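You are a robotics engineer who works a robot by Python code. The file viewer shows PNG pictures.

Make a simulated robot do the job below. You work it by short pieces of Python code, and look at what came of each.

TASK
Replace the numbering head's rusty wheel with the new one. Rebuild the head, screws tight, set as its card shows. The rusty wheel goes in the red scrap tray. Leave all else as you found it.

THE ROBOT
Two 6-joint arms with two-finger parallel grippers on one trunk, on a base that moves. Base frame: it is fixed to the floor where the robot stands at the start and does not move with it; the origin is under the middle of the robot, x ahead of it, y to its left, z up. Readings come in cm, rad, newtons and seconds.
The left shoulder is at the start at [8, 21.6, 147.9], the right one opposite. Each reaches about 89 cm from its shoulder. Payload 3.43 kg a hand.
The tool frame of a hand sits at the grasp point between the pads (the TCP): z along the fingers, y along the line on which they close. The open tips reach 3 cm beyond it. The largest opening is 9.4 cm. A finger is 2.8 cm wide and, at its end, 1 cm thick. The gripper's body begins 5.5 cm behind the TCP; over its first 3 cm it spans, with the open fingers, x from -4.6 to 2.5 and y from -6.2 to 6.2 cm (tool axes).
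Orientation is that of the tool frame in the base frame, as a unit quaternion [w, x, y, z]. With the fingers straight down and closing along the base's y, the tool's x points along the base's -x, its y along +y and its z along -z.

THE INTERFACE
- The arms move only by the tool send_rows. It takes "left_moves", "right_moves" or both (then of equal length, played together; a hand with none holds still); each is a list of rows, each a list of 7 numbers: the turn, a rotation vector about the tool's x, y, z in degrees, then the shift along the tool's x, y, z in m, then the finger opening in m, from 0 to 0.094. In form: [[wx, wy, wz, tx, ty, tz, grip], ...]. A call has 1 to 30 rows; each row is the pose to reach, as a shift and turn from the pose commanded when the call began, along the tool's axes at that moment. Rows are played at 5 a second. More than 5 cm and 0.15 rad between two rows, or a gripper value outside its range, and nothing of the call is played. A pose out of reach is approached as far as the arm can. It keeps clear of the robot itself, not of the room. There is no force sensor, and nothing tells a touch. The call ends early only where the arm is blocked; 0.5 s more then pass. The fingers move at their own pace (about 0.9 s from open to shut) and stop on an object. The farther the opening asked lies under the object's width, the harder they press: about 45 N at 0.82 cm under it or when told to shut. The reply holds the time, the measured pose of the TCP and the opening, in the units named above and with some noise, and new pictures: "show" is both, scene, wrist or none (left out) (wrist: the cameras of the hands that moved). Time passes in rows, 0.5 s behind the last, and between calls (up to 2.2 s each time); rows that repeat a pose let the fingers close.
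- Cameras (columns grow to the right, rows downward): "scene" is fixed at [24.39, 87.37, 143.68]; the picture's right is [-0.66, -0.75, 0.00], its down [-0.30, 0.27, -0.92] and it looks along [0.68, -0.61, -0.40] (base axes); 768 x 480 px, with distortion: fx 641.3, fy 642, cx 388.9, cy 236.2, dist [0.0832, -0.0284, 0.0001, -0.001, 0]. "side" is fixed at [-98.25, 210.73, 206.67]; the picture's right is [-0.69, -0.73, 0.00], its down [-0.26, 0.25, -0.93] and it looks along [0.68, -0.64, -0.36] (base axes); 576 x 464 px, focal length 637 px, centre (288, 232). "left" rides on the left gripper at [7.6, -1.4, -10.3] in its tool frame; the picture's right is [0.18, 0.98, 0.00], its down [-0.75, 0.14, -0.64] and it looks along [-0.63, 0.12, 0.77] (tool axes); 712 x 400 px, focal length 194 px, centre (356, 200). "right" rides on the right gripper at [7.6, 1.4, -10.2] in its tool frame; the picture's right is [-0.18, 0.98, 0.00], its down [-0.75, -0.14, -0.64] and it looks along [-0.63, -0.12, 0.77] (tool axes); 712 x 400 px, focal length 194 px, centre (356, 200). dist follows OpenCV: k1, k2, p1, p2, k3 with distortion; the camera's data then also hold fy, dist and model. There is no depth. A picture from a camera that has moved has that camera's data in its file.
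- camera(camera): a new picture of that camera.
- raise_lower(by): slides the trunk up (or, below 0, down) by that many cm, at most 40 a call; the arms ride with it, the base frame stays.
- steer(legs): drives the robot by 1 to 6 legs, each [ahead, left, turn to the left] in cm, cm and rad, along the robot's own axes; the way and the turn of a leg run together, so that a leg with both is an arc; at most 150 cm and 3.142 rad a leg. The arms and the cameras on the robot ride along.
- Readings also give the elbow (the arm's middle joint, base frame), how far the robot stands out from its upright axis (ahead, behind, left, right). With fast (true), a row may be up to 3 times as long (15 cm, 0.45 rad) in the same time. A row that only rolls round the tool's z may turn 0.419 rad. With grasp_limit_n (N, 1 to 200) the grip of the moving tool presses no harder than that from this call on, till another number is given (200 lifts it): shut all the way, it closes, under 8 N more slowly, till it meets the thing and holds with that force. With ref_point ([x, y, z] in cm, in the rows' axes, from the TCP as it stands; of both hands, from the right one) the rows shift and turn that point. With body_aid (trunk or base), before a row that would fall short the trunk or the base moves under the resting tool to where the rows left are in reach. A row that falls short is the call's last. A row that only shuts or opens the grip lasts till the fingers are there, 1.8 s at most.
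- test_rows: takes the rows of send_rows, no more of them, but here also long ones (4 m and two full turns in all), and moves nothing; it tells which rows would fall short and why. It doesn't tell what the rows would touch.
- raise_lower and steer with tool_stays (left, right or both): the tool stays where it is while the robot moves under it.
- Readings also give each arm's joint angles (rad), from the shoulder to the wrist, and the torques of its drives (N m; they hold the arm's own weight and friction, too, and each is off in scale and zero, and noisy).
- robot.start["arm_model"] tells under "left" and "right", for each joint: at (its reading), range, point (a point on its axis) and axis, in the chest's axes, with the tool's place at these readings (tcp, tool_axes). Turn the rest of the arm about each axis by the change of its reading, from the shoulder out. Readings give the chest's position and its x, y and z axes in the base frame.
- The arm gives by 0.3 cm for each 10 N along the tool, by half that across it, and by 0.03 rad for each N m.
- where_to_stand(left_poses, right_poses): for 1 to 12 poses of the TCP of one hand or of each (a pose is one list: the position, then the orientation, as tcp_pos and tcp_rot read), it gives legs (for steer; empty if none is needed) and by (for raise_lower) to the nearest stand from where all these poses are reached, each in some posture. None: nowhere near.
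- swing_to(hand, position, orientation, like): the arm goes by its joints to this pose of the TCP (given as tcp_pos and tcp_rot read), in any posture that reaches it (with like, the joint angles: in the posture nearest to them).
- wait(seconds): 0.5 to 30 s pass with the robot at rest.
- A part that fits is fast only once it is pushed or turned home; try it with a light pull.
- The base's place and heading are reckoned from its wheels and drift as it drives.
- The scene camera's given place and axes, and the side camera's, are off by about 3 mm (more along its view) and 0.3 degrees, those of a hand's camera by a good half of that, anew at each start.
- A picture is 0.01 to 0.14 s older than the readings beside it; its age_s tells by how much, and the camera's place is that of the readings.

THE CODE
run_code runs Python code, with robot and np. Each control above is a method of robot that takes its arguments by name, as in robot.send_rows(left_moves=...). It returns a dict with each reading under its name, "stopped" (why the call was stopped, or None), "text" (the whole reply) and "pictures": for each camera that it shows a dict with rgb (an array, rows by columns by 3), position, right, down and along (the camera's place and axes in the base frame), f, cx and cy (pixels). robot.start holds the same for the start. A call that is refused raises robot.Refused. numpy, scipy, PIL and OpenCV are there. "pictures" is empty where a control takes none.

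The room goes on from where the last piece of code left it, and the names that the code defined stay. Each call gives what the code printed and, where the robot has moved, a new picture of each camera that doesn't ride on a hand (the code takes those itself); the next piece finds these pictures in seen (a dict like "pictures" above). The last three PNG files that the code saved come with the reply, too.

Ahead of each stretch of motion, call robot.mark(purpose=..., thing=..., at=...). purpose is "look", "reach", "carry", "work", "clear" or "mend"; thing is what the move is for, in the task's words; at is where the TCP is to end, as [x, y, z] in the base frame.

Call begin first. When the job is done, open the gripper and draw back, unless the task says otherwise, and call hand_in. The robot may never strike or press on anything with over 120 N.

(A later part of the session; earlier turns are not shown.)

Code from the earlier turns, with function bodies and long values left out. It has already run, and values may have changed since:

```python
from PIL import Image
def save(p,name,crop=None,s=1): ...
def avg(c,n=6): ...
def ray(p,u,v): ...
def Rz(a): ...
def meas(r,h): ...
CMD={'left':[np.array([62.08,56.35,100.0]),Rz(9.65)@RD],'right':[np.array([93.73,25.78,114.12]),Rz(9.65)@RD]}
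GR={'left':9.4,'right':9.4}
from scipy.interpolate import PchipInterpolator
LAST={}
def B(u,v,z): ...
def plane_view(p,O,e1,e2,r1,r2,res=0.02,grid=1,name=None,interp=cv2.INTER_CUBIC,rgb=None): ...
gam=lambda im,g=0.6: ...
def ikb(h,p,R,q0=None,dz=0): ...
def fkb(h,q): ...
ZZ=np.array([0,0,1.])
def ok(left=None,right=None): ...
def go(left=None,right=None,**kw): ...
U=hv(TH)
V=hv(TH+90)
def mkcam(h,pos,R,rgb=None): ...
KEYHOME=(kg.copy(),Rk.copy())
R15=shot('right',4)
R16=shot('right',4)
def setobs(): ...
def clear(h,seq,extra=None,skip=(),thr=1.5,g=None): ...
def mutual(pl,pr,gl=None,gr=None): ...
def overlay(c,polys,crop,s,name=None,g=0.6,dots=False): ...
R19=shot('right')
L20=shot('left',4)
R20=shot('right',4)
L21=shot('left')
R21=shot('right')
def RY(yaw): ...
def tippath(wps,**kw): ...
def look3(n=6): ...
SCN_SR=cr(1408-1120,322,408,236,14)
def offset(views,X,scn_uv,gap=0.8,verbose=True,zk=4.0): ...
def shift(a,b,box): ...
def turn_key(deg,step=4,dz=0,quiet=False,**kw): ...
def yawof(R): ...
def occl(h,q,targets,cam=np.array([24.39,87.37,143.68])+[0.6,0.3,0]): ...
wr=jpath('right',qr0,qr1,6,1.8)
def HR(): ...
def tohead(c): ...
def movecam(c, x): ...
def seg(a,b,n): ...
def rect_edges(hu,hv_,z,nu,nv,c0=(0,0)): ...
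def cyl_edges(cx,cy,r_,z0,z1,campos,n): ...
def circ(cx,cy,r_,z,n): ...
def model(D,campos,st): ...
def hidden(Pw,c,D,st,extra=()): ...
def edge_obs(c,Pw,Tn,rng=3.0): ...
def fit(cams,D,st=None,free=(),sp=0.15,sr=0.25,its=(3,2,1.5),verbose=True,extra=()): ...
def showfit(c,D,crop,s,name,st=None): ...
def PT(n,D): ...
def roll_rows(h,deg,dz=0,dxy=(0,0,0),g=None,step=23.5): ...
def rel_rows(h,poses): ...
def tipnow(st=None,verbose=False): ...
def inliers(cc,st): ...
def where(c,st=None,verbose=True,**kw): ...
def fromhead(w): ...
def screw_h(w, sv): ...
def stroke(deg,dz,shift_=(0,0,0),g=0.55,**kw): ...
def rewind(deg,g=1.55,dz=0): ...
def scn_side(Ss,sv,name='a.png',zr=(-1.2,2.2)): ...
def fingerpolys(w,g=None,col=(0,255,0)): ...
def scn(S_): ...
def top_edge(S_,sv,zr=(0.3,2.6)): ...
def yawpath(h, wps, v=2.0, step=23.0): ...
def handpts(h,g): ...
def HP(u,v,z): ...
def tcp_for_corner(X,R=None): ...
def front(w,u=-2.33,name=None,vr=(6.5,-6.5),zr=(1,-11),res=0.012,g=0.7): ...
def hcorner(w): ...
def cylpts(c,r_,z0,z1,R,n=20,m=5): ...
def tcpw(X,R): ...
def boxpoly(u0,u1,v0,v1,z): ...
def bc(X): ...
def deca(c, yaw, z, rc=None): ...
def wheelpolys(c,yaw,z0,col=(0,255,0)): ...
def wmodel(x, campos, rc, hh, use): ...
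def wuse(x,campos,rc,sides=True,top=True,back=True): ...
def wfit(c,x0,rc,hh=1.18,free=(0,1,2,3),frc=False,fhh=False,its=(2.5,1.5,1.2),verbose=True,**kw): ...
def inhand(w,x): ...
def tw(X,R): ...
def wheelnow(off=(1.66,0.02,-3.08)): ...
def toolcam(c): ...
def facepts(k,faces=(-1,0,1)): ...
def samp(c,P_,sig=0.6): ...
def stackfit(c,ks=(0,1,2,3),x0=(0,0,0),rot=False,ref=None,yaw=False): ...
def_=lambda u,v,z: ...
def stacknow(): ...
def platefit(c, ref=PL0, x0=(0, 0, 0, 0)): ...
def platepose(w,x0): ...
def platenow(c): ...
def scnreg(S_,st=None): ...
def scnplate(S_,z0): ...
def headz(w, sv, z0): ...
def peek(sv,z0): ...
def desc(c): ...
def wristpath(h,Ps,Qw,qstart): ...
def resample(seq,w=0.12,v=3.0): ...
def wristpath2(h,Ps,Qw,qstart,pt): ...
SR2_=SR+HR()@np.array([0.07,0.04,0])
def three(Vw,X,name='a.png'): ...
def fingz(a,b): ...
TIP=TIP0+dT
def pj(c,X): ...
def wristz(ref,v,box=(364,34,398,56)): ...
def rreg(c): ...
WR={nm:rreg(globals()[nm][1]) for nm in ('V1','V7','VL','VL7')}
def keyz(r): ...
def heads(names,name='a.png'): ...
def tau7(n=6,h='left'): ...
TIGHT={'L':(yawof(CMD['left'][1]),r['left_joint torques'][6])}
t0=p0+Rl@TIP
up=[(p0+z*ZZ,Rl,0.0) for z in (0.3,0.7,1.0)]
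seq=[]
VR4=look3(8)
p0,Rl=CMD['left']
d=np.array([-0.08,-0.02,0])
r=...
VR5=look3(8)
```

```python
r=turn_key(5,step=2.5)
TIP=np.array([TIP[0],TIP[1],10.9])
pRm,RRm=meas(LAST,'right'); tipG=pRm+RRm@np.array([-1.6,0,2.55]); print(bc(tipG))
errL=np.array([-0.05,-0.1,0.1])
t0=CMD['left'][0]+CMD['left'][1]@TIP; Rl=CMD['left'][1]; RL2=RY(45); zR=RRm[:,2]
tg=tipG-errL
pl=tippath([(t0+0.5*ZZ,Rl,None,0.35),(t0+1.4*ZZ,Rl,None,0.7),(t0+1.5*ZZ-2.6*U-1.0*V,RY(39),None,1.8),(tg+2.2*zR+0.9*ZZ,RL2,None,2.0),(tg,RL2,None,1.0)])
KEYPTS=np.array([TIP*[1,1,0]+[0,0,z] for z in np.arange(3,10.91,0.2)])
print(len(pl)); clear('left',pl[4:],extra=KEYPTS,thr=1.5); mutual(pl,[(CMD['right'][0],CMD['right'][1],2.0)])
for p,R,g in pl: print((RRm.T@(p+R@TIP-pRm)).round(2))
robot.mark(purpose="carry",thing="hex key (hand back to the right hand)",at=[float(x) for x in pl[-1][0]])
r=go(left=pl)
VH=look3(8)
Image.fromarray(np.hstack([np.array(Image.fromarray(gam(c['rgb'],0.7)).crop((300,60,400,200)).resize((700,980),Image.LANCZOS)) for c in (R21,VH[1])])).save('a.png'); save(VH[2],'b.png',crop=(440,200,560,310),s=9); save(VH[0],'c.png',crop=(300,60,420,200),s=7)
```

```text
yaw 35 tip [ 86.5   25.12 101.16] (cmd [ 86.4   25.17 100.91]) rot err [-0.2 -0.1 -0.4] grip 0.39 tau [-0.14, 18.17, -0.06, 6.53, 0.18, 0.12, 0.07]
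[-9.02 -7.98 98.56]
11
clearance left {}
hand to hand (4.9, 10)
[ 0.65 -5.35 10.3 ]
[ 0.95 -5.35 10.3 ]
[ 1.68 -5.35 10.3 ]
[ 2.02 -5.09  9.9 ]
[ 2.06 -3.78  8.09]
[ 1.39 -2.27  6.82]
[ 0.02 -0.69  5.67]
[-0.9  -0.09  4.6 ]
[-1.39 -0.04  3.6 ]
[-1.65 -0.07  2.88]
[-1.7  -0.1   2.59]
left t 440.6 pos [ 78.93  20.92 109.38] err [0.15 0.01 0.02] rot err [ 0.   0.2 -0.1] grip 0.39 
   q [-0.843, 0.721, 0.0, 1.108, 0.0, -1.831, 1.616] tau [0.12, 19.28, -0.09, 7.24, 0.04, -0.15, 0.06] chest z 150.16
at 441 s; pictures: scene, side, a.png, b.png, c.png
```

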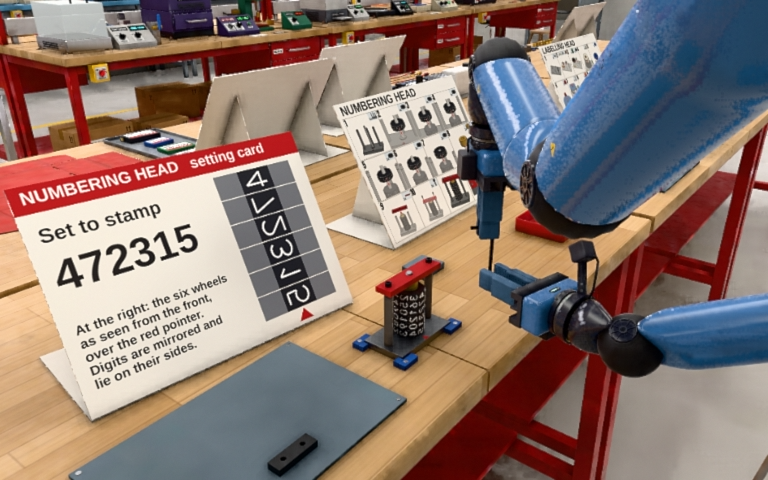

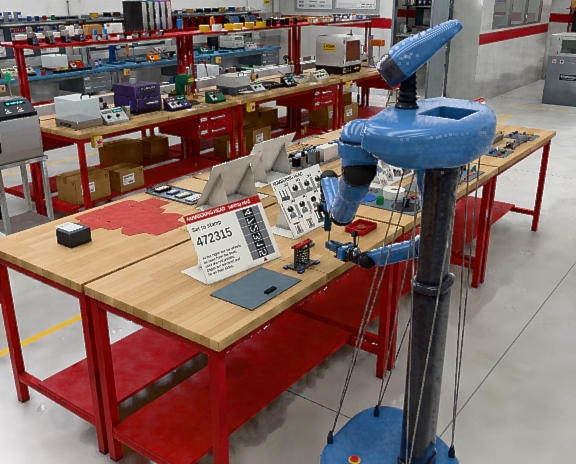

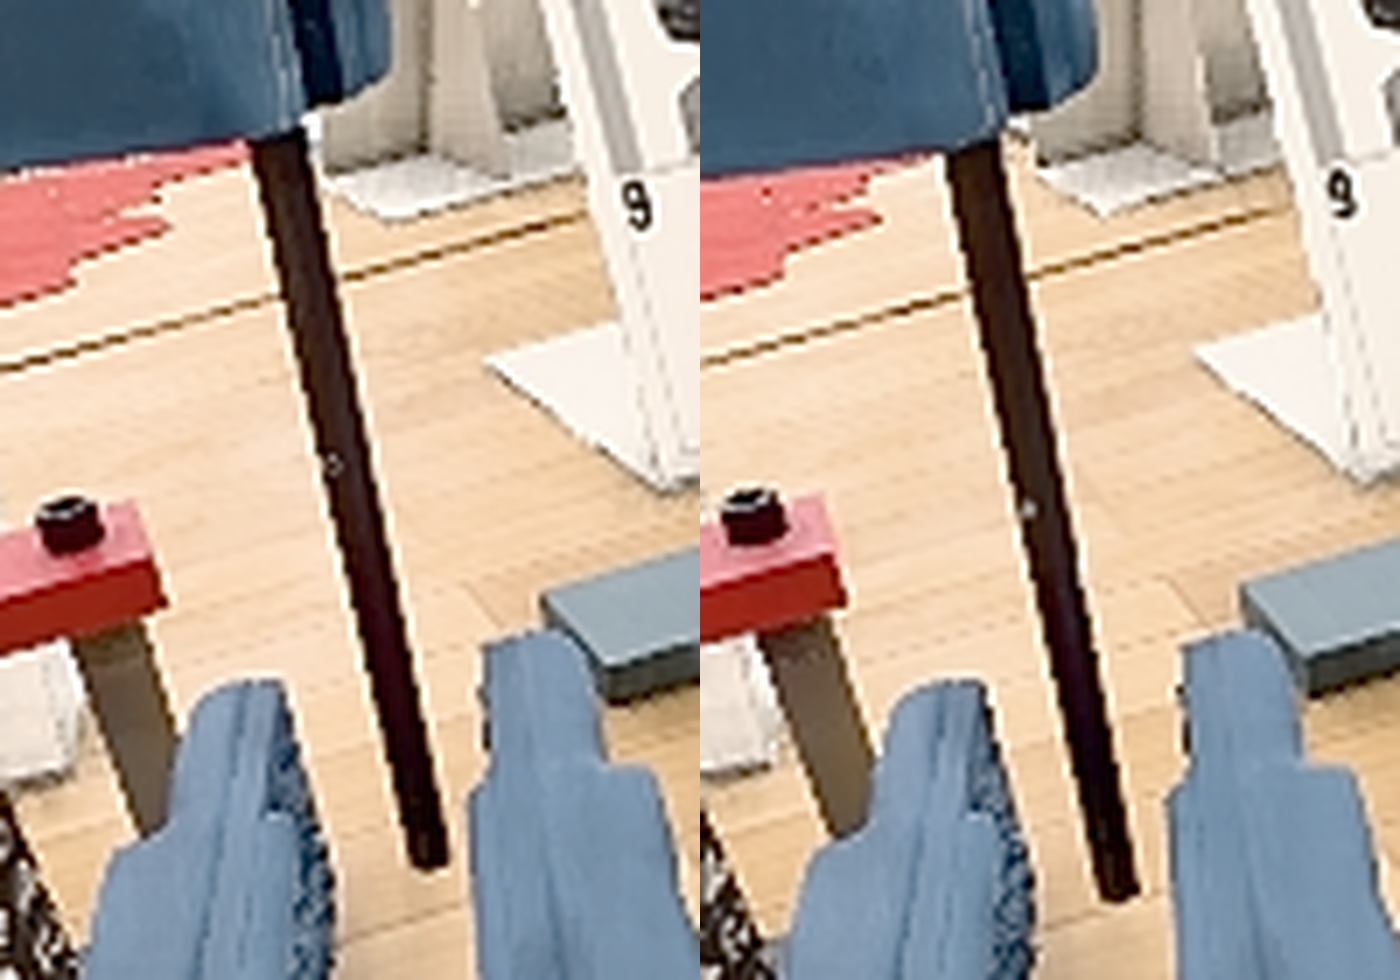

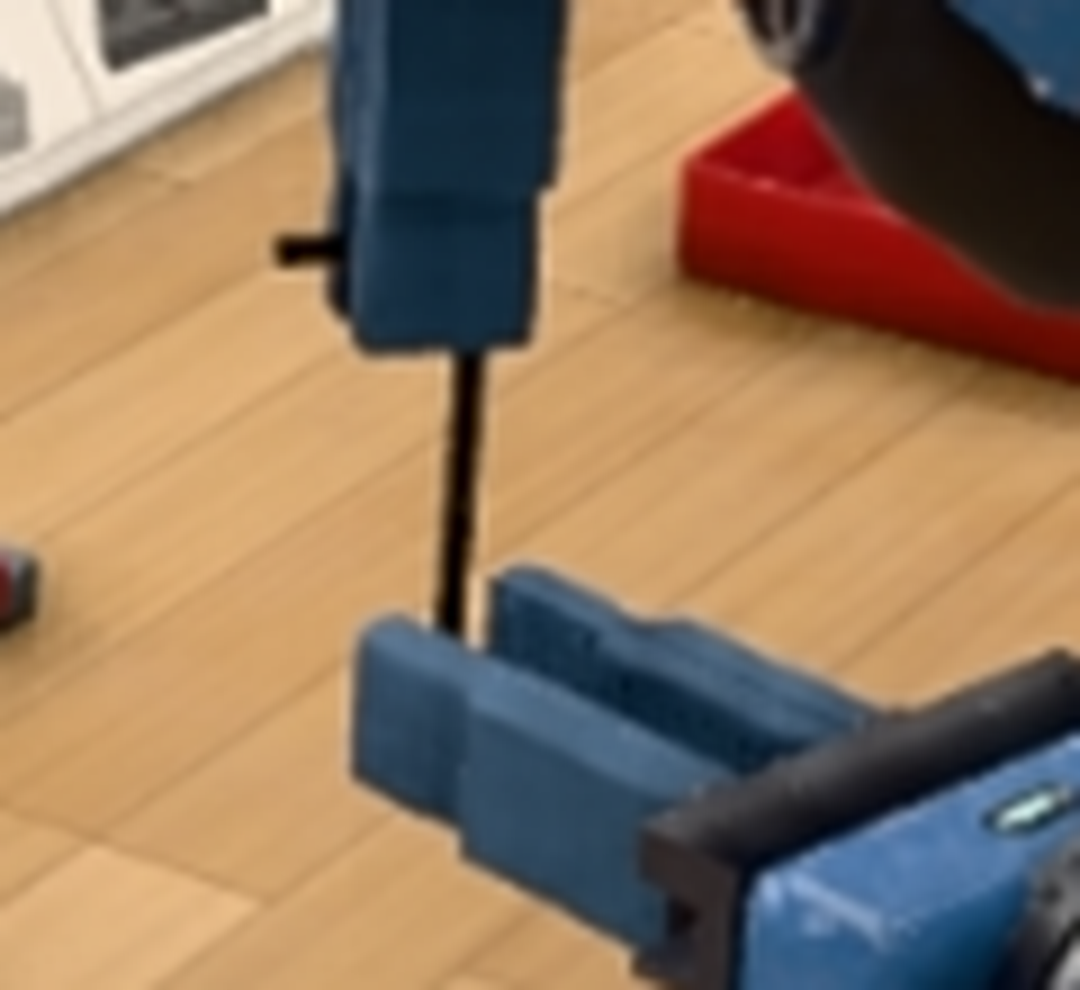

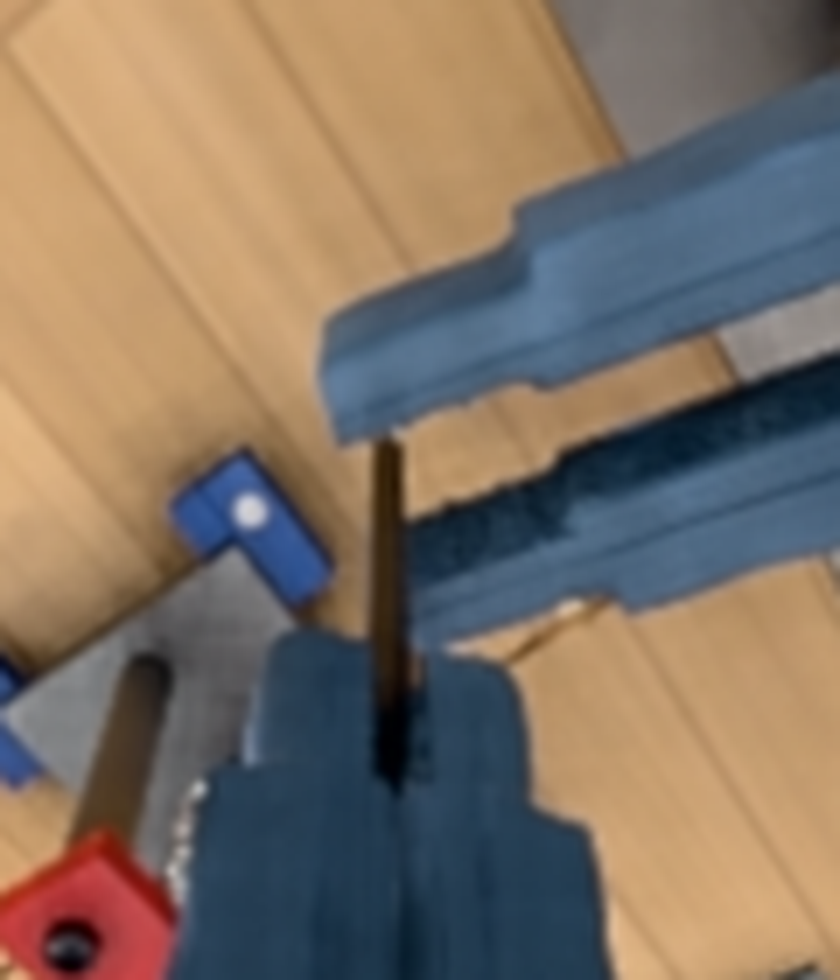

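```python
cr=mkcam('right',np.zeros(3),np.eye(3))
def keyinright(pix_tip,pix_up,z):
    out=[]
    for q in (pix_tip,pix_up): o,dd=ray(cr,*q); out.append((o+dd*(z-o[2])/dd[2]).round(2))
    return out
for z in (2.3,2.55,2.75): print(z,'now',keyinright((360.0,188.0),(339.3,81.5),z),'R21',keyinright((361.4,183.4),(340.0,80.5),z))
# left view: draw the right fingers' tips and candidate key lines
def lv(cL,cR,name):
    w=dict(tcp=cR['tcp'],R=cR['R'],grip=cR['grip']); pl_=fingerpolys(w)
    for z,col in ((2.75,(255,0,0)),(2.25,(255,255,0))): pl_.append((cR['tcp']+np.array([[-1.7,0,z],[4,0,z]])@cR['R'].T,col))
    return overlay(cL,pl_,(330,95,400,165),10)
Image.fromarray(np.hstack([lv(L21,R21,None),lv(VH[0],VH[1],None)])).save('a.png')
Image.fromarray(np.hstack([np.array(Image.fromarray(gam(c['rgb'],0.7)).crop((280,60,440,220)).resize((720,720),Image.LANCZOS)) for c in (R15,R16)])).save('b.png')
```

```text
2.3 now [array([-1.26,  0.02,  2.3 ]), array([6.21, 0.15, 2.3 ])] R21 [array([-0.84,  0.21,  2.3 ]), array([6.25, 0.2 , 2.3 ])]
2.55 now [array([-1.45, -0.  ,  2.55]), array([6.17, 0.13, 2.55])] R21 [array([-1.02,  0.18,  2.55]), array([6.22, 0.18, 2.55])]
2.75 now [array([-1.59, -0.03,  2.75]), array([6.15, 0.11, 2.75])] R21 [array([-1.16,  0.17,  2.75]), array([6.19, 0.16, 2.75])]
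at 441 s; pictures: a.png, b.png
```

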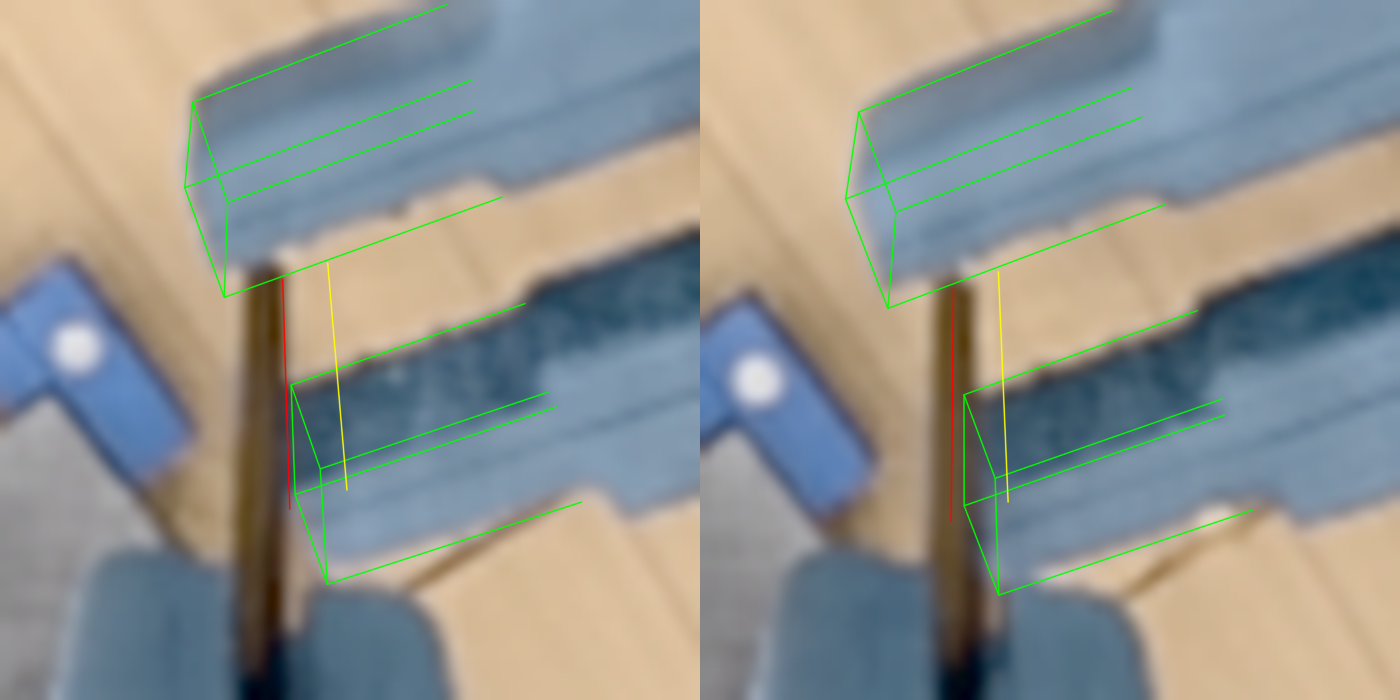

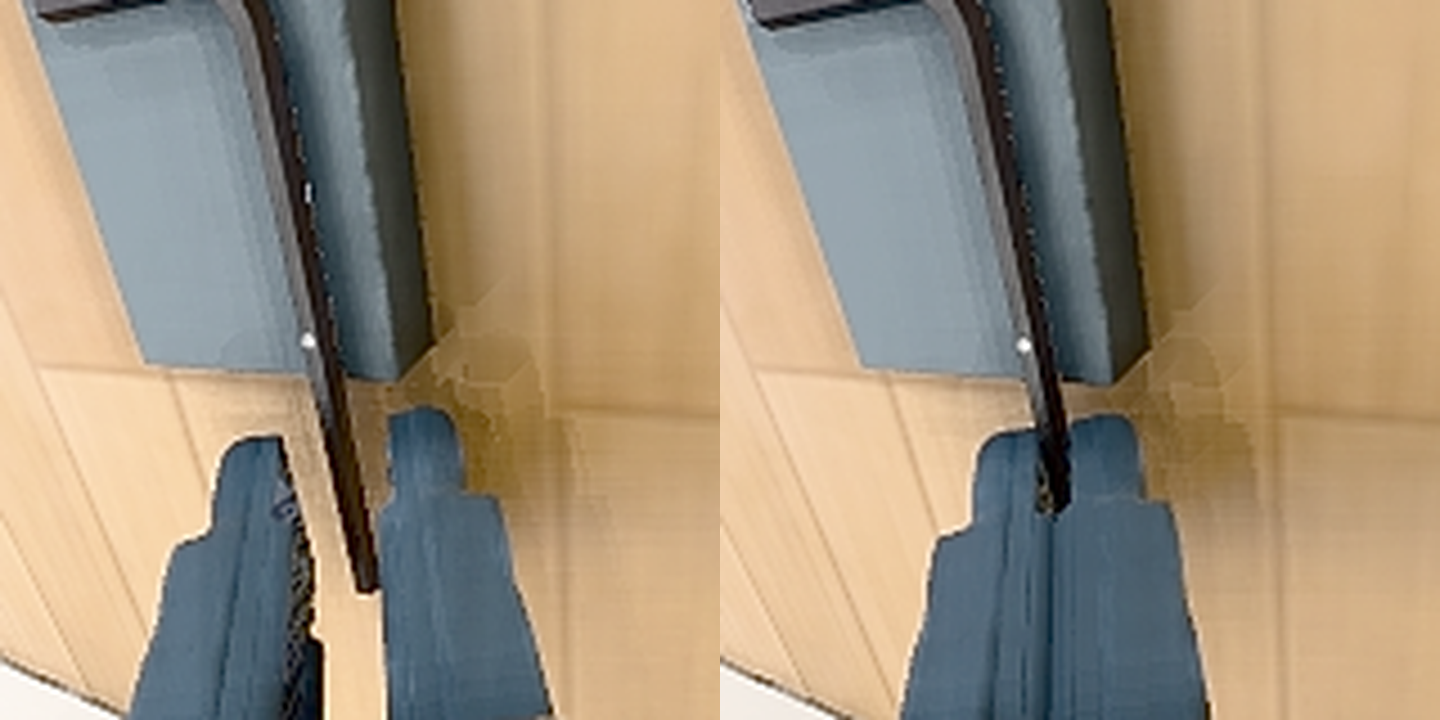

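```python
qR=np.array(LAST['right_joint angles']); kg,Rk=KEYHOME
print(qR); print(ikb('right',kg,Rk,qR)); print(ikb('right',kg,Rk,np.array([0.1,0.4,0,1.1,2.7,1.0,1.5]))); print(ikb('right',kg,Rk,np.array([0.1,0.4,0,1.1,0,-1.0,-1.5])))
print(len(wr))
for p,R,g in wr: print(bc(p),(HR().T@R[:,2]).round(2),(HR().T@R[:,0]).round(2),g)
print(bc(kg),bc(R16['tcp']),bc(R16['tcp']+R16['R']@[0,0,2.75]))
```

```text
[-0.312 -0.419  0.     1.606  1.052  0.677  2.206]
(array([0.026, 0.285, 0.   , 1.216, 2.862, 0.961, 1.714]), 4.873)
(array([0.026, 0.285, 0.   , 1.216, 2.862, 0.961, 1.714]), 4.873)
(array([ 0.15 ,  0.294,  0.   ,  1.241,  0.083, -1.017, -1.737]), 0.0)
6
[ -7.92 -12.43 102.08] [ 0.82 -0.57 -0.04] [-0.17 -0.31  0.93] 1.9666666666666668
[ -6.17 -15.91 101.65] [ 0.61 -0.76 -0.23] [-0.36 -0.53  0.77] 1.9333333333333333
[ -4.89 -16.43 100.29] [ 0.4  -0.77 -0.5 ] [-0.53 -0.64  0.56] 1.9
[ -3.34 -13.98  99.75] [ 0.23 -0.61 -0.76] [-0.65 -0.68  0.34] 1.8666666666666667
[ -1.49  -9.61 101.53] [ 0.1  -0.32 -0.94] [-0.71 -0.69  0.16] 1.8333333333333335
[ 6.0000e-02 -4.9200e+00  1.0627e+02] [ 0.  0. -1.] [-0.71 -0.71 -0.  ] 1.8
[  8.24 -13.81  93.98] [  8.24 -14.18  93.76] [  9.61 -14.2   91.38]
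at 441 s; pictures: none, as the robot has not moved
```

```python
pR1=CMD['right'][0]+0.25*CMD['right'][1][:,2]; RH=CMD['right'][1]
KEYR=np.array([[x,0,2.5] for x in np.arange(-1.6,7.9,0.3)]+[[7.7,-s*0.866,2.5+s*0.5] for s in np.arange(0,3.4,0.3)])
print((HR().T@Rk@np.array([0,-0.866,0.5])).round(2),(HR().T@RH@np.array([0,-0.866,0.5])).round(2))
keyc=R16['tcp']+R16['R']@[0,0,2.85]   # key axis at the old grip centre
kp=keyc-Rk@[0,0,2.5]+0.1*V; print(bc(keyc),bc(kp))
pre=kp+2.2*ZZ
qa,_=ikb('right',pR1,RH,qR); qb,_=ikb('right',pre,Rk,np.array([0.15,0.3,0,1.2,0.08,-1.0,-1.7])); print(qa,qb)
s=np.linspace(0,1,121)[1:]
Pi=PchipInterpolator([0,0.25,0.55,0.8,1],np.array([pR1,B(-11,-13,104),B(-5,-17,106),B(3,-15.5,102),pre]))
Qw=[np.array([qa[4]+(qb[4]-qa[4])*x,qa[5]+(qb[5]-qa[5])*x,qa[6]+(qb[6]-qa[6])*x]) for x in s]
o,qs=wristpath('right',Pi(s),Qw,qa); dense=[(pR1,RH,0.0)]+[(p,R,0.0) for p,R in o]; dense[-1]=(pre,Rk,0.0)
pK=resample(dense,w=0.26,v=3.0); print(len(pK))
for p,R,g in pK: print(bc(p),(HR().T@R[:,2]).round(2),(HR().T@R[:,0]).round(2),'key end',bc(p+R@KEYR[31]))
clear('right',dense,extra=KEYR,thr=4)
```

```text
[ 1. -0. -0.] [ 0.71  0.71 -0.  ]
[  9.66 -14.2   91.29] [  8.41 -14.1   93.46]
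[-0.309 -0.406  0.     1.593  1.051  0.682  2.206] [ 0.156  0.294  0.     1.294  0.083 -1.071 -1.739]
20
[-11.33  -8.88 101.19] [ 0.97 -0.25 -0.01] [0.07 0.24 0.97] key end [ -8.36  -7.64 108.62]
[-11.38 -10.31 102.19] [ 0.97 -0.25 -0.02] [0.14 0.47 0.87] key end [ -7.9   -7.31 108.85]
[-11.3  -11.57 103.05] [ 0.97 -0.24 -0.03] [0.19 0.67 0.72] key end [ -7.39  -7.04 108.5 ]
[-11.12 -12.61 103.75] [ 0.97 -0.23 -0.05] [0.23 0.82 0.52] key end [ -6.93  -6.86 107.61]
[-10.78 -13.44 104.28] [ 0.97 -0.22 -0.08] [0.24 0.93 0.29] key end [ -6.53  -6.86 106.3 ]
[-10.07 -14.31 104.79] [ 0.97 -0.21 -0.1 ] [0.22 0.98 0.04] key end [ -5.97  -7.32 104.83]
[ -9.05 -15.16 105.25] [ 0.97 -0.2  -0.13] [ 0.17  0.96 -0.21] key end [ -5.32  -8.24 103.3 ]
[ -7.83 -15.93 105.63] [ 0.97 -0.18 -0.16] [ 0.1   0.89 -0.44] key end [ -4.67  -9.53 101.81]
[ -6.51 -16.55 105.89] [ 0.97 -0.17 -0.2 ] [ 0.    0.77 -0.64] key end [ -4.08 -11.08 100.44]
[ -5.18 -16.96 106.  ] [ 0.96 -0.15 -0.24] [-0.11  0.59 -0.8 ] key end [ -3.6  -12.76  99.26]
[ -3.79 -17.06 105.81] [ 0.95 -0.12 -0.28] [-0.22  0.39 -0.9 ] key end [ -3.1 -14.4  98.2]
[ -2.19 -16.85 105.21] [ 0.94 -0.09 -0.34] [-0.32  0.16 -0.93] key end [ -2.35 -15.87  97.18]
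[ -0.51 -16.45 104.33] [ 0.91 -0.06 -0.4 ] [-0.41 -0.08 -0.91] key end [ -1.37 -17.24  96.32]
[  1.17 -15.98 103.29] [ 0.88 -0.03 -0.47] [-0.46 -0.32 -0.83] key end [ -0.15 -18.52  95.71]
[  2.73 -15.56 102.2 ] [ 0.84 -0.01 -0.54] [-0.46 -0.54 -0.71] key end [  1.26 -19.72  95.41]
[  4.16 -15.23 101.03] [ 0.79 -0.   -0.61] [-0.43 -0.72 -0.55] key end [  2.84 -20.79  95.29]
[  5.51 -14.9   99.61] [ 0.72  0.   -0.69] [-0.35 -0.86 -0.37] key end [  4.66 -21.53  95.05]
[  6.8  -14.56  98.  ] [ 0.64  0.   -0.77] [-0.22 -0.96 -0.19] key end [  6.7  -21.91  94.6 ]
[  8.01 -14.22  96.27] [ 0.54  0.   -0.84] [-0.06 -1.   -0.04] key end [  8.88 -21.89  93.84]
[  8.41 -14.1   95.66] [ 0.5  -0.   -0.87] [-0. -1. -0.] key end [  9.66 -21.8   93.49]
clearance right {('fing', 'bench'): (2.41, 120), ('fing', 'pad'): (0.81, 120), ('body', 'postR'): (2.52, 109), ('body', 'scrR'): (2.4, 105), ('body', 'plate'): (1.84, 107), ('load', 'bench'): (3.44, 120), ('load', 'pad'): (1.79, 120), ('load', 'plate'): (3.7, 41)}
at 441 s; pictures: none, as the robot has not moved
```

```python
robot.mark(purpose="reach",thing="hex key",at=[float(x) for x in pR1])
r=go(right=[(pR1,RH,1.6),(pR1,RH,1.1),(pR1,RH,0.7),(pR1,RH,0.3),(pR1,RH,0.0),(pR1,RH,0.0)])
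VH2=look3(6); print(LAST['left_gripper_width'])
Image.fromarray(np.hstack([np.array(Image.fromarray(gam(c['rgb'],0.7)).crop((300,60,400,200)).resize((700,980),Image.LANCZOS)) for c in (R20,VH2[1])])).save('a.png')
Image.fromarray(np.hstack([lv(L20,R20,None),lv(VH2[0],VH2[1],None)])).save('b.png')
```

```text
right t 447.0 pos [ 76.15  20.62 100.15] err [0.02 0.03 0.06] rot err [0.2 0.2 0.4] grip 0.5 
   q [-0.309, -0.414, 0.0, 1.604, 1.052, 0.674, 2.208] tau [0.14, 1.27, -0.19, 5.77, -0.84, 0.8, -0.01] chest z 150.16
0.39
at 447 s; pictures: scene, side, a.png, b.png
```

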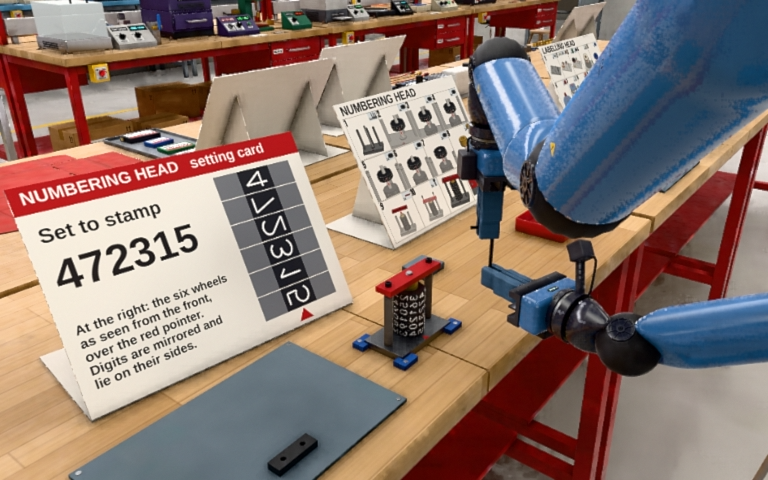

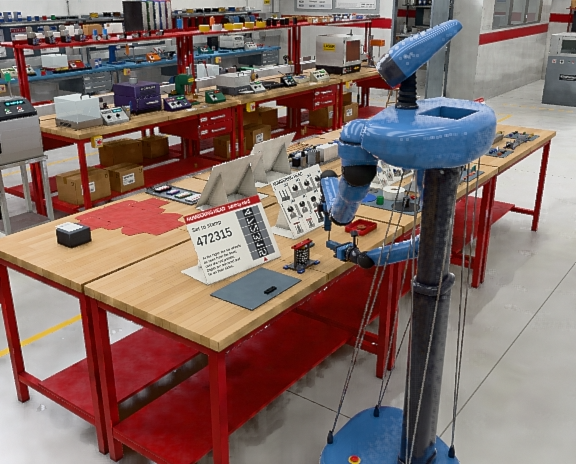

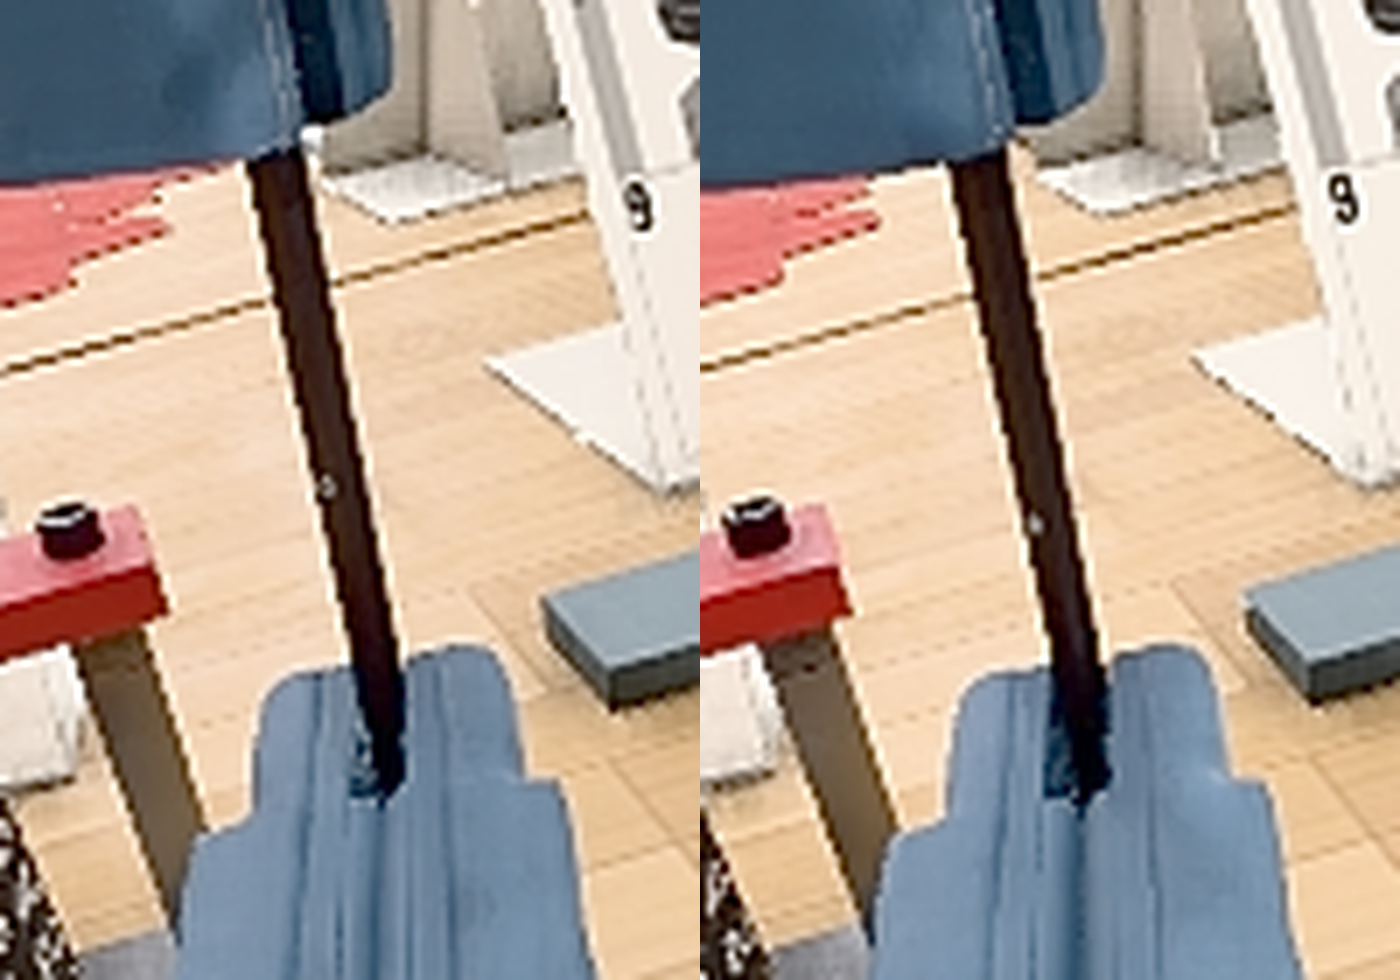

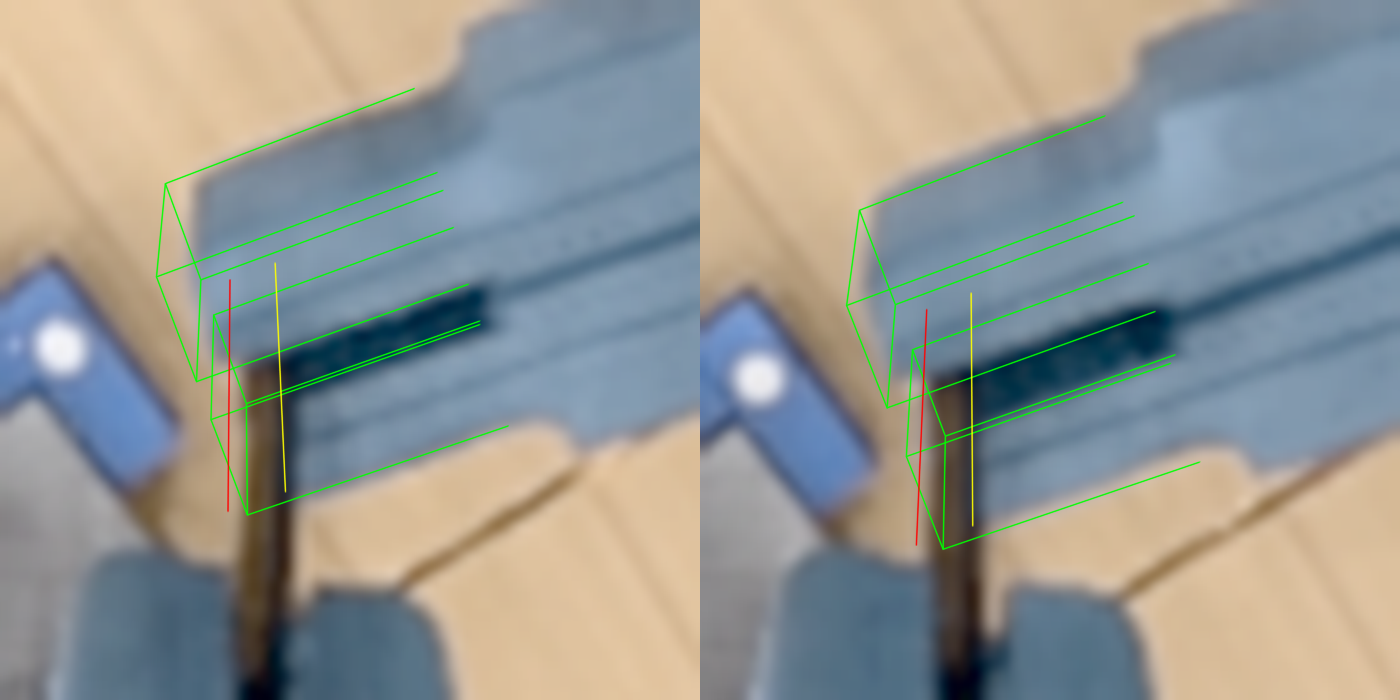

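```python
p0,Rl=CMD['left']
robot.mark(purpose="clear",thing="hex key (left hand lets go)",at=[float(x) for x in p0+3*ZZ])
r=go(left=[(p0,Rl,g) for g in (0.3,0.8,1.4,2.2,2.2)])
VH3=look3(6); print(LAST['right_gripper_width'])
Image.fromarray(np.hstack([np.array(Image.fromarray(gam(c['rgb'],0.7)).crop((280,20,400,200)).resize((660,990),Image.LANCZOS)) for c in (R19,VH3[1])])).save('a.png'); save(VH3[0],'b.png',crop=(300,80,420,220),s=7)
qL=np.array(LAST['left_joint angles'])
pup=p0+2.8*ZZ; qa,_=ikb('left',pup,Rl,qL); qb=np.array([0.36,-0.074,0,2.03,0,-1.956,qa[6]-0.6]); pend,Rend,_=fkb('left',qb); print(qa,bc(pend))
s=np.linspace(0,1,81)[1:]
Pi=PchipInterpolator([0,0.25,0.6,1],np.array([pup,B(-11,4,113),B(-17,22,109),pend]))
o,qs=wristpath('left',Pi(s),[np.array([0,qa[5]+(qb[5]-qa[5])*x,qa[6]+(qb[6]-qa[6])*x]) for x in s],qa)
pl=[(p0+0.6*ZZ,Rl,2.2),(p0+1.7*ZZ,Rl,2.2),(pup,Rl,2.2)]+resample([(pup,Rl,2.2)]+[(p,R,2.2+2*x) for (p,R),x in zip(o,s)],w=0.12,v=4.0)
print(len(pl)); clear('left',pl,thr=4); mutual(pl,[(CMD['right'][0],CMD['right'][1],0.5)]); print(ok(pl,None))
for p,R,g in pl: print(bc(p),'lean %.0f'%np.degrees(np.arccos(-R[2,2])))
```

```text
left t 448.6 pos [ 78.96  20.95 109.36] err [ 0.18  0.04 -0.  ] rot err [ 0.   0.2 -0.1] grip 2.17 
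   q [-0.841, 0.721, 0.0, 1.108, 0.0, -1.829, 1.616] tau [0.04, 18.7, -0.09, 7.38, 0.02, -0.07, 0.02] chest z 150.16
0.5
[-0.844  0.736  0.     1.166  0.    -1.903  1.621] [-17.87  47.21 101.77]
19
clearance left {}
hand to hand (5.4, 0)
True
[ -8.45  -7.5  109.96] lean 0
[ -8.45  -7.5  111.06] lean 0
[ -8.45  -7.5  112.16] lean 0
[ -8.9   -5.04 112.59] lean 7
[ -9.68  -1.32 112.91] lean 12
[-10.59   2.41 113.  ] lean 15
[-11.64   6.1  112.9 ] lean 17
[-12.98   9.65 112.34] lean 18
[-14.39  13.12 111.49] lean 18
[-15.67  16.6  110.5 ] lean 17
[-16.66  20.16 109.48] lean 15
[-17.25  23.84 108.53] lean 13
[-17.67  27.53 107.56] lean 11
[-17.98  31.22 106.54] lean 9
[-18.17  34.91 105.49] lean 7
[-18.23  38.59 104.41] lean 5
[-18.17  42.26 103.3 ] lean 3
[-17.97  45.93 102.17] lean 1
[-17.87  47.21 101.77] lean 0
at 449 s; pictures: scene, side, a.png, b.png
```

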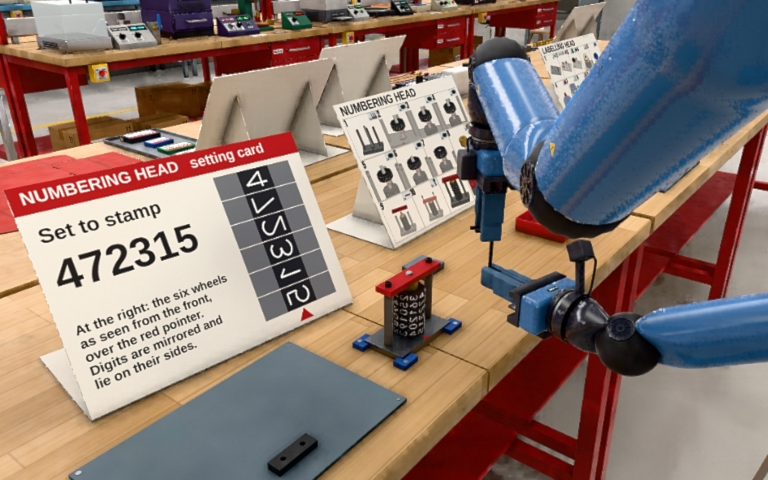

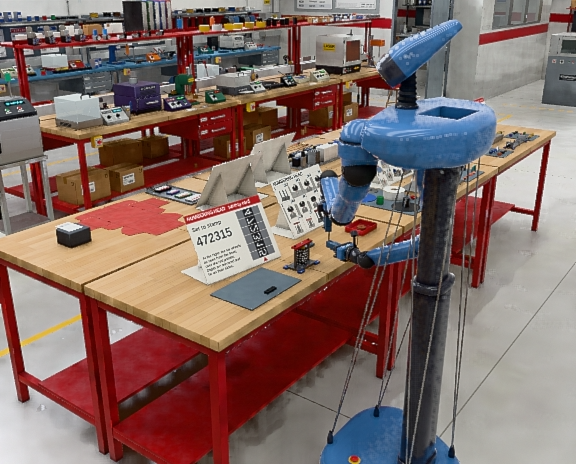

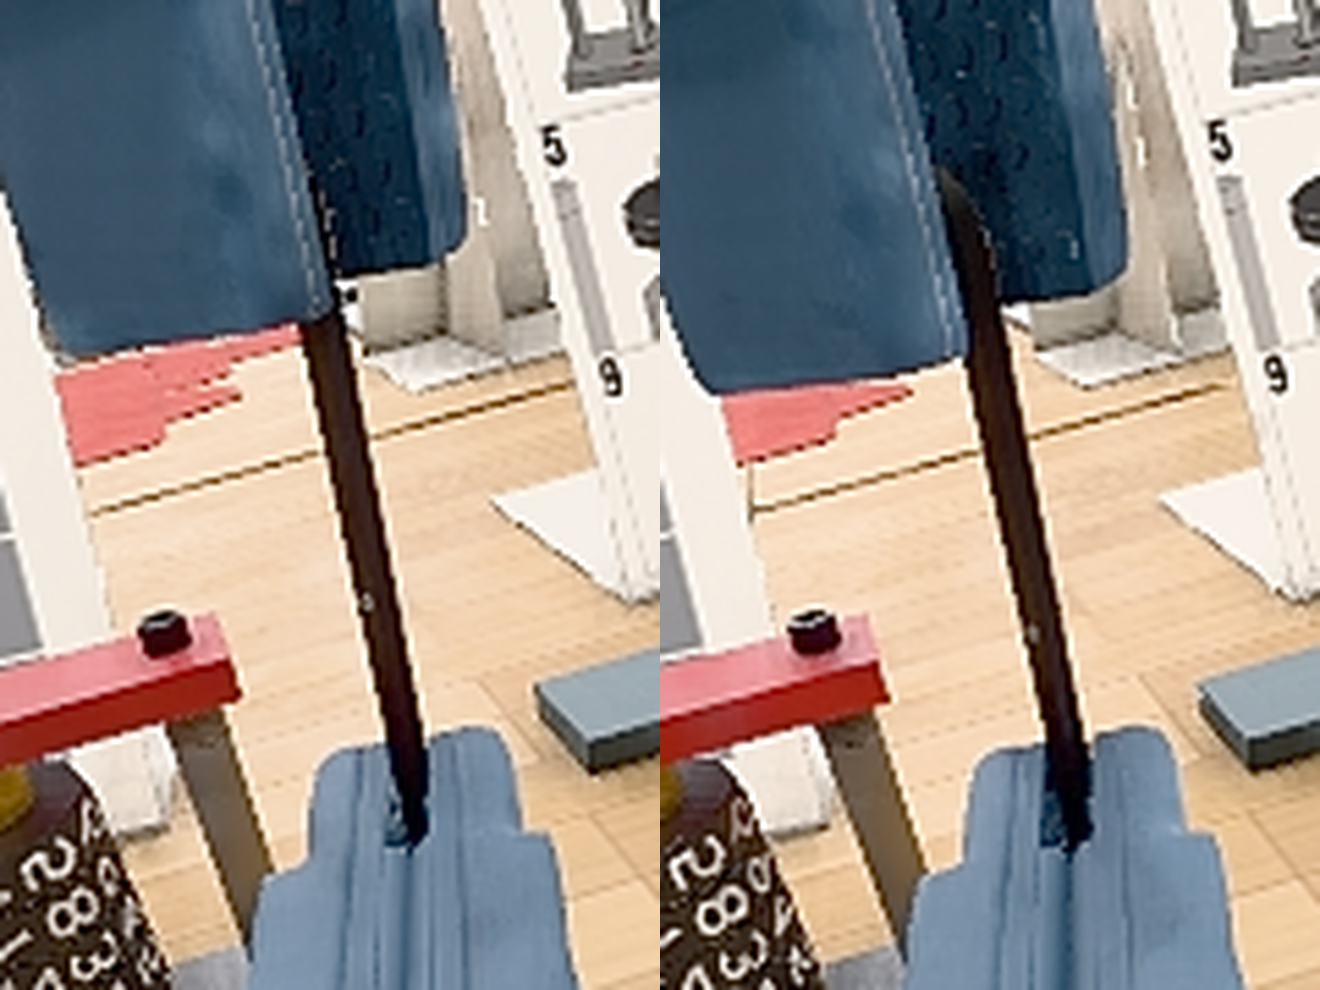

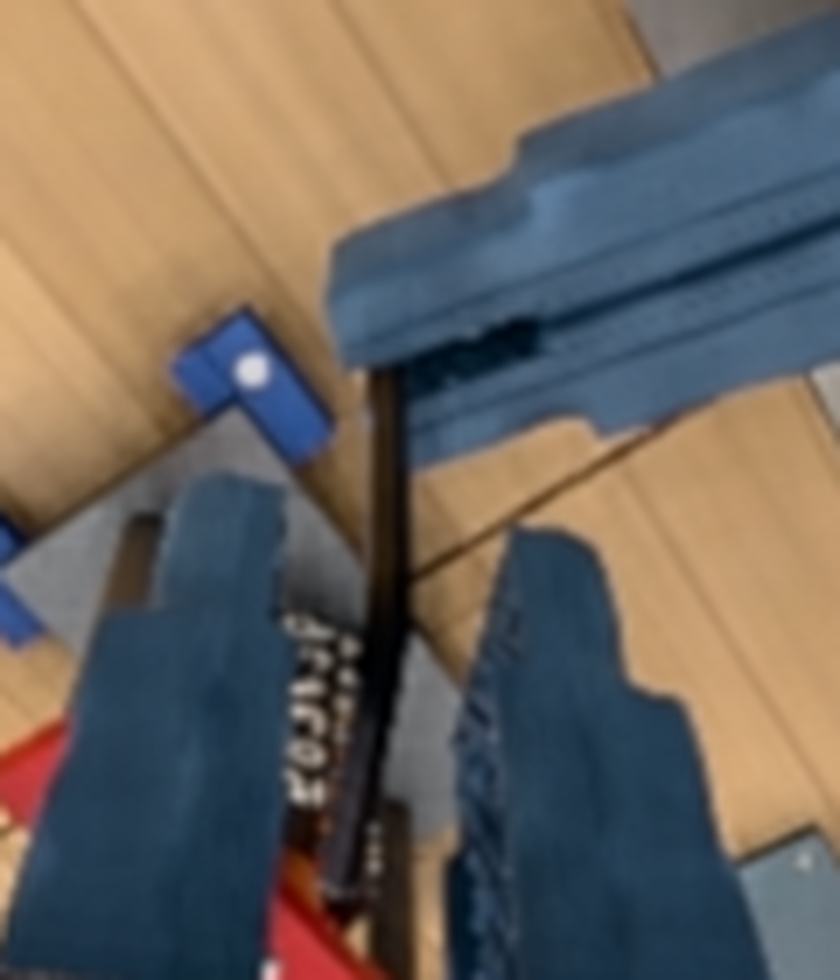

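```python
import inspect
robot.mark(purpose="clear", thing="hex key", at=[float(x) for x in pl[-1][0]])
r=go(left=pl)
print(r['stopped'] if isinstance(r,dict) else r)
print(GR, {h:np.round(CMD[h][0],2) for h in CMD})
print(LAST.keys() if isinstance(LAST,dict) else type(LAST))
print(LAST['text'][:1500] if isinstance(LAST,dict) and 'text' in LAST else '')
```

```text
left t 453.5 pos [ 59.12  72.96 101.96] err [-0.16  0.08  0.19] rot err [ 0.1 -0.1 -0.1] grip 4.19 
   q [0.367, -0.075, 0.0, 2.04, -0.002, -1.962, 1.014] tau [0.07, 6.93, -0.15, 6.9, 0.02, -0.1, 0.02] chest z 150.16
None
{'left': 4.2, 'right': 0.0} {'left': array([ 59.28,  72.88, 101.77]), 'right': array([ 76.13,  20.59, 100.09])}
dict_keys(['stopped', 'text', 'time_s', 'left_tcp_pos', 'left_tcp_rot', 'left_gripper_width', 'left_joint angles', 'left_joint torques', 'left_elbow', 'right_tcp_pos', 'right_tcp_rot', 'right_gripper_width', 'right_joint angles', 'right_joint torques', 'right_elbow', "right joints allow a turn about the tool's z of", 'trunk travel left (down, up)', 'robot x, y, heading', 'stands out', 'chest position', 'chest axes', 'pictures', 'right hand out of reach, approached as far as the arm can', "left joints allow a turn about the tool's z of"])
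time_s: 453.5
left_tcp_pos: [59.12, 72.96, 101.96]
left_tcp_rot: [-0.001, 0.709, -0.705, 0.0]
left_gripper_width: 4.19
left_joint angles: [0.367, -0.075, 0.0, 2.04, -0.002, -1.962, 1.014]
left_joint torques: [0.07, 6.93, -0.15, 6.9, 0.02, -0.1, 0.02]
left_elbow: [32.92, 56.88, 113.79]
right_tcp_pos: [76.11, 20.6, 100.15]
right_tcp_rot: [0.023, 0.708, -0.024, 0.705]
right_gripper_width: 0.5
right_joint angles: [-0.311, -0.412, 0.0, 1.602, 1.054, 0.674, 2.204]
right_joint torques: [0.17, 0.75, -0.84, 6.29, -0.77, 0.98, -0.06]
right_elbow: [31.25, 7.99, 115.65]
left joints allow a turn about the tool's z of: [4.014, -1.92]
trunk travel left (down, up): [-83.3, 0.7]
robot x, y, heading: [28.61, 33.5, 0.2]
stands out: [47.2, 38.9, 37.8, 37.5]
chest position: [28.65, 33.39, 150.16]
chest axes: [[0.9807, 0.1957, -0.0002], [-0.1957, 0.9807, -0.0001], [0.0002, 0.0001, 1.0]]
at 454 s; pictures: scene, side
```

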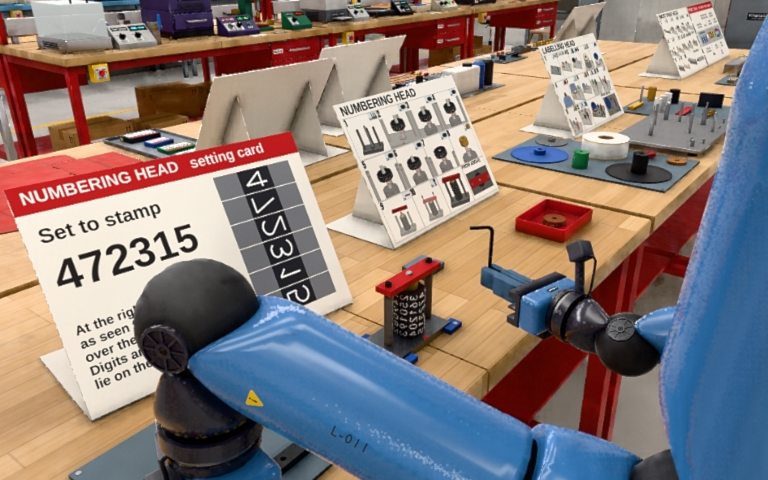

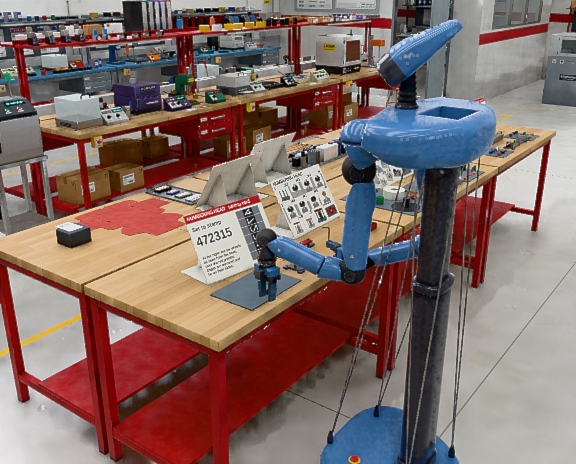

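```python
ps=avg('scene',6)
pr=avg('right',6)
save(ps,'s.png',crop=(440,190,600,330),s=6)
save(pr,'r.png',s=2)
print(ps.keys())
print(np.round(KEYR,2) if isinstance(KEYR,np.ndarray) else KEYR)
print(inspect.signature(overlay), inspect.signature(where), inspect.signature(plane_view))
```

```text
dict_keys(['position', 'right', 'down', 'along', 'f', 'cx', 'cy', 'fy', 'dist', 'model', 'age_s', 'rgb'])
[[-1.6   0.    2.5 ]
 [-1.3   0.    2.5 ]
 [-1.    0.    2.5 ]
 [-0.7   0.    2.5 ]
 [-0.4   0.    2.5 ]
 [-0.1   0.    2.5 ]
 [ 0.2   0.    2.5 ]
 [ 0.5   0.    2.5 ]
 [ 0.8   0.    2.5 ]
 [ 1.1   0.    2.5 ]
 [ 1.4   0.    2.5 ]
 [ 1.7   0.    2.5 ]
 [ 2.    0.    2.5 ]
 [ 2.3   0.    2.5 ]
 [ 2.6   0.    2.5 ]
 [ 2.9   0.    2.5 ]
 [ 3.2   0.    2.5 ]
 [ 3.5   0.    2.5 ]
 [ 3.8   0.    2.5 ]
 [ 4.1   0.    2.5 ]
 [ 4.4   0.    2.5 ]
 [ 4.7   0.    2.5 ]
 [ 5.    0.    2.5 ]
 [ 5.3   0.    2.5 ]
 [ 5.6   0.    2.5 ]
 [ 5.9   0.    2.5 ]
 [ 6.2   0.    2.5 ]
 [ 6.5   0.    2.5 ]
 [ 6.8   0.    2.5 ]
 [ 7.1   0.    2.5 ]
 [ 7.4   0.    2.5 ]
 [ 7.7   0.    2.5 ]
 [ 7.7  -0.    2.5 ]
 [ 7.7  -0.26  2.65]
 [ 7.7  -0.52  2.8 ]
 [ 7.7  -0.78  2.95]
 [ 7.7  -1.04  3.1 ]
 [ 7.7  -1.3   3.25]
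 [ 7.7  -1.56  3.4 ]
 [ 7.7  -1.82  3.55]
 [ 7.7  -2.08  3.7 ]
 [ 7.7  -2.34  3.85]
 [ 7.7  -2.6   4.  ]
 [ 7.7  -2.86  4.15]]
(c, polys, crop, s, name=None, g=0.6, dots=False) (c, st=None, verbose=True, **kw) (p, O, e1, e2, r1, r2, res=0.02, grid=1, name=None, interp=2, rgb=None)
at 454 s; pictures: s.png, r.png
```

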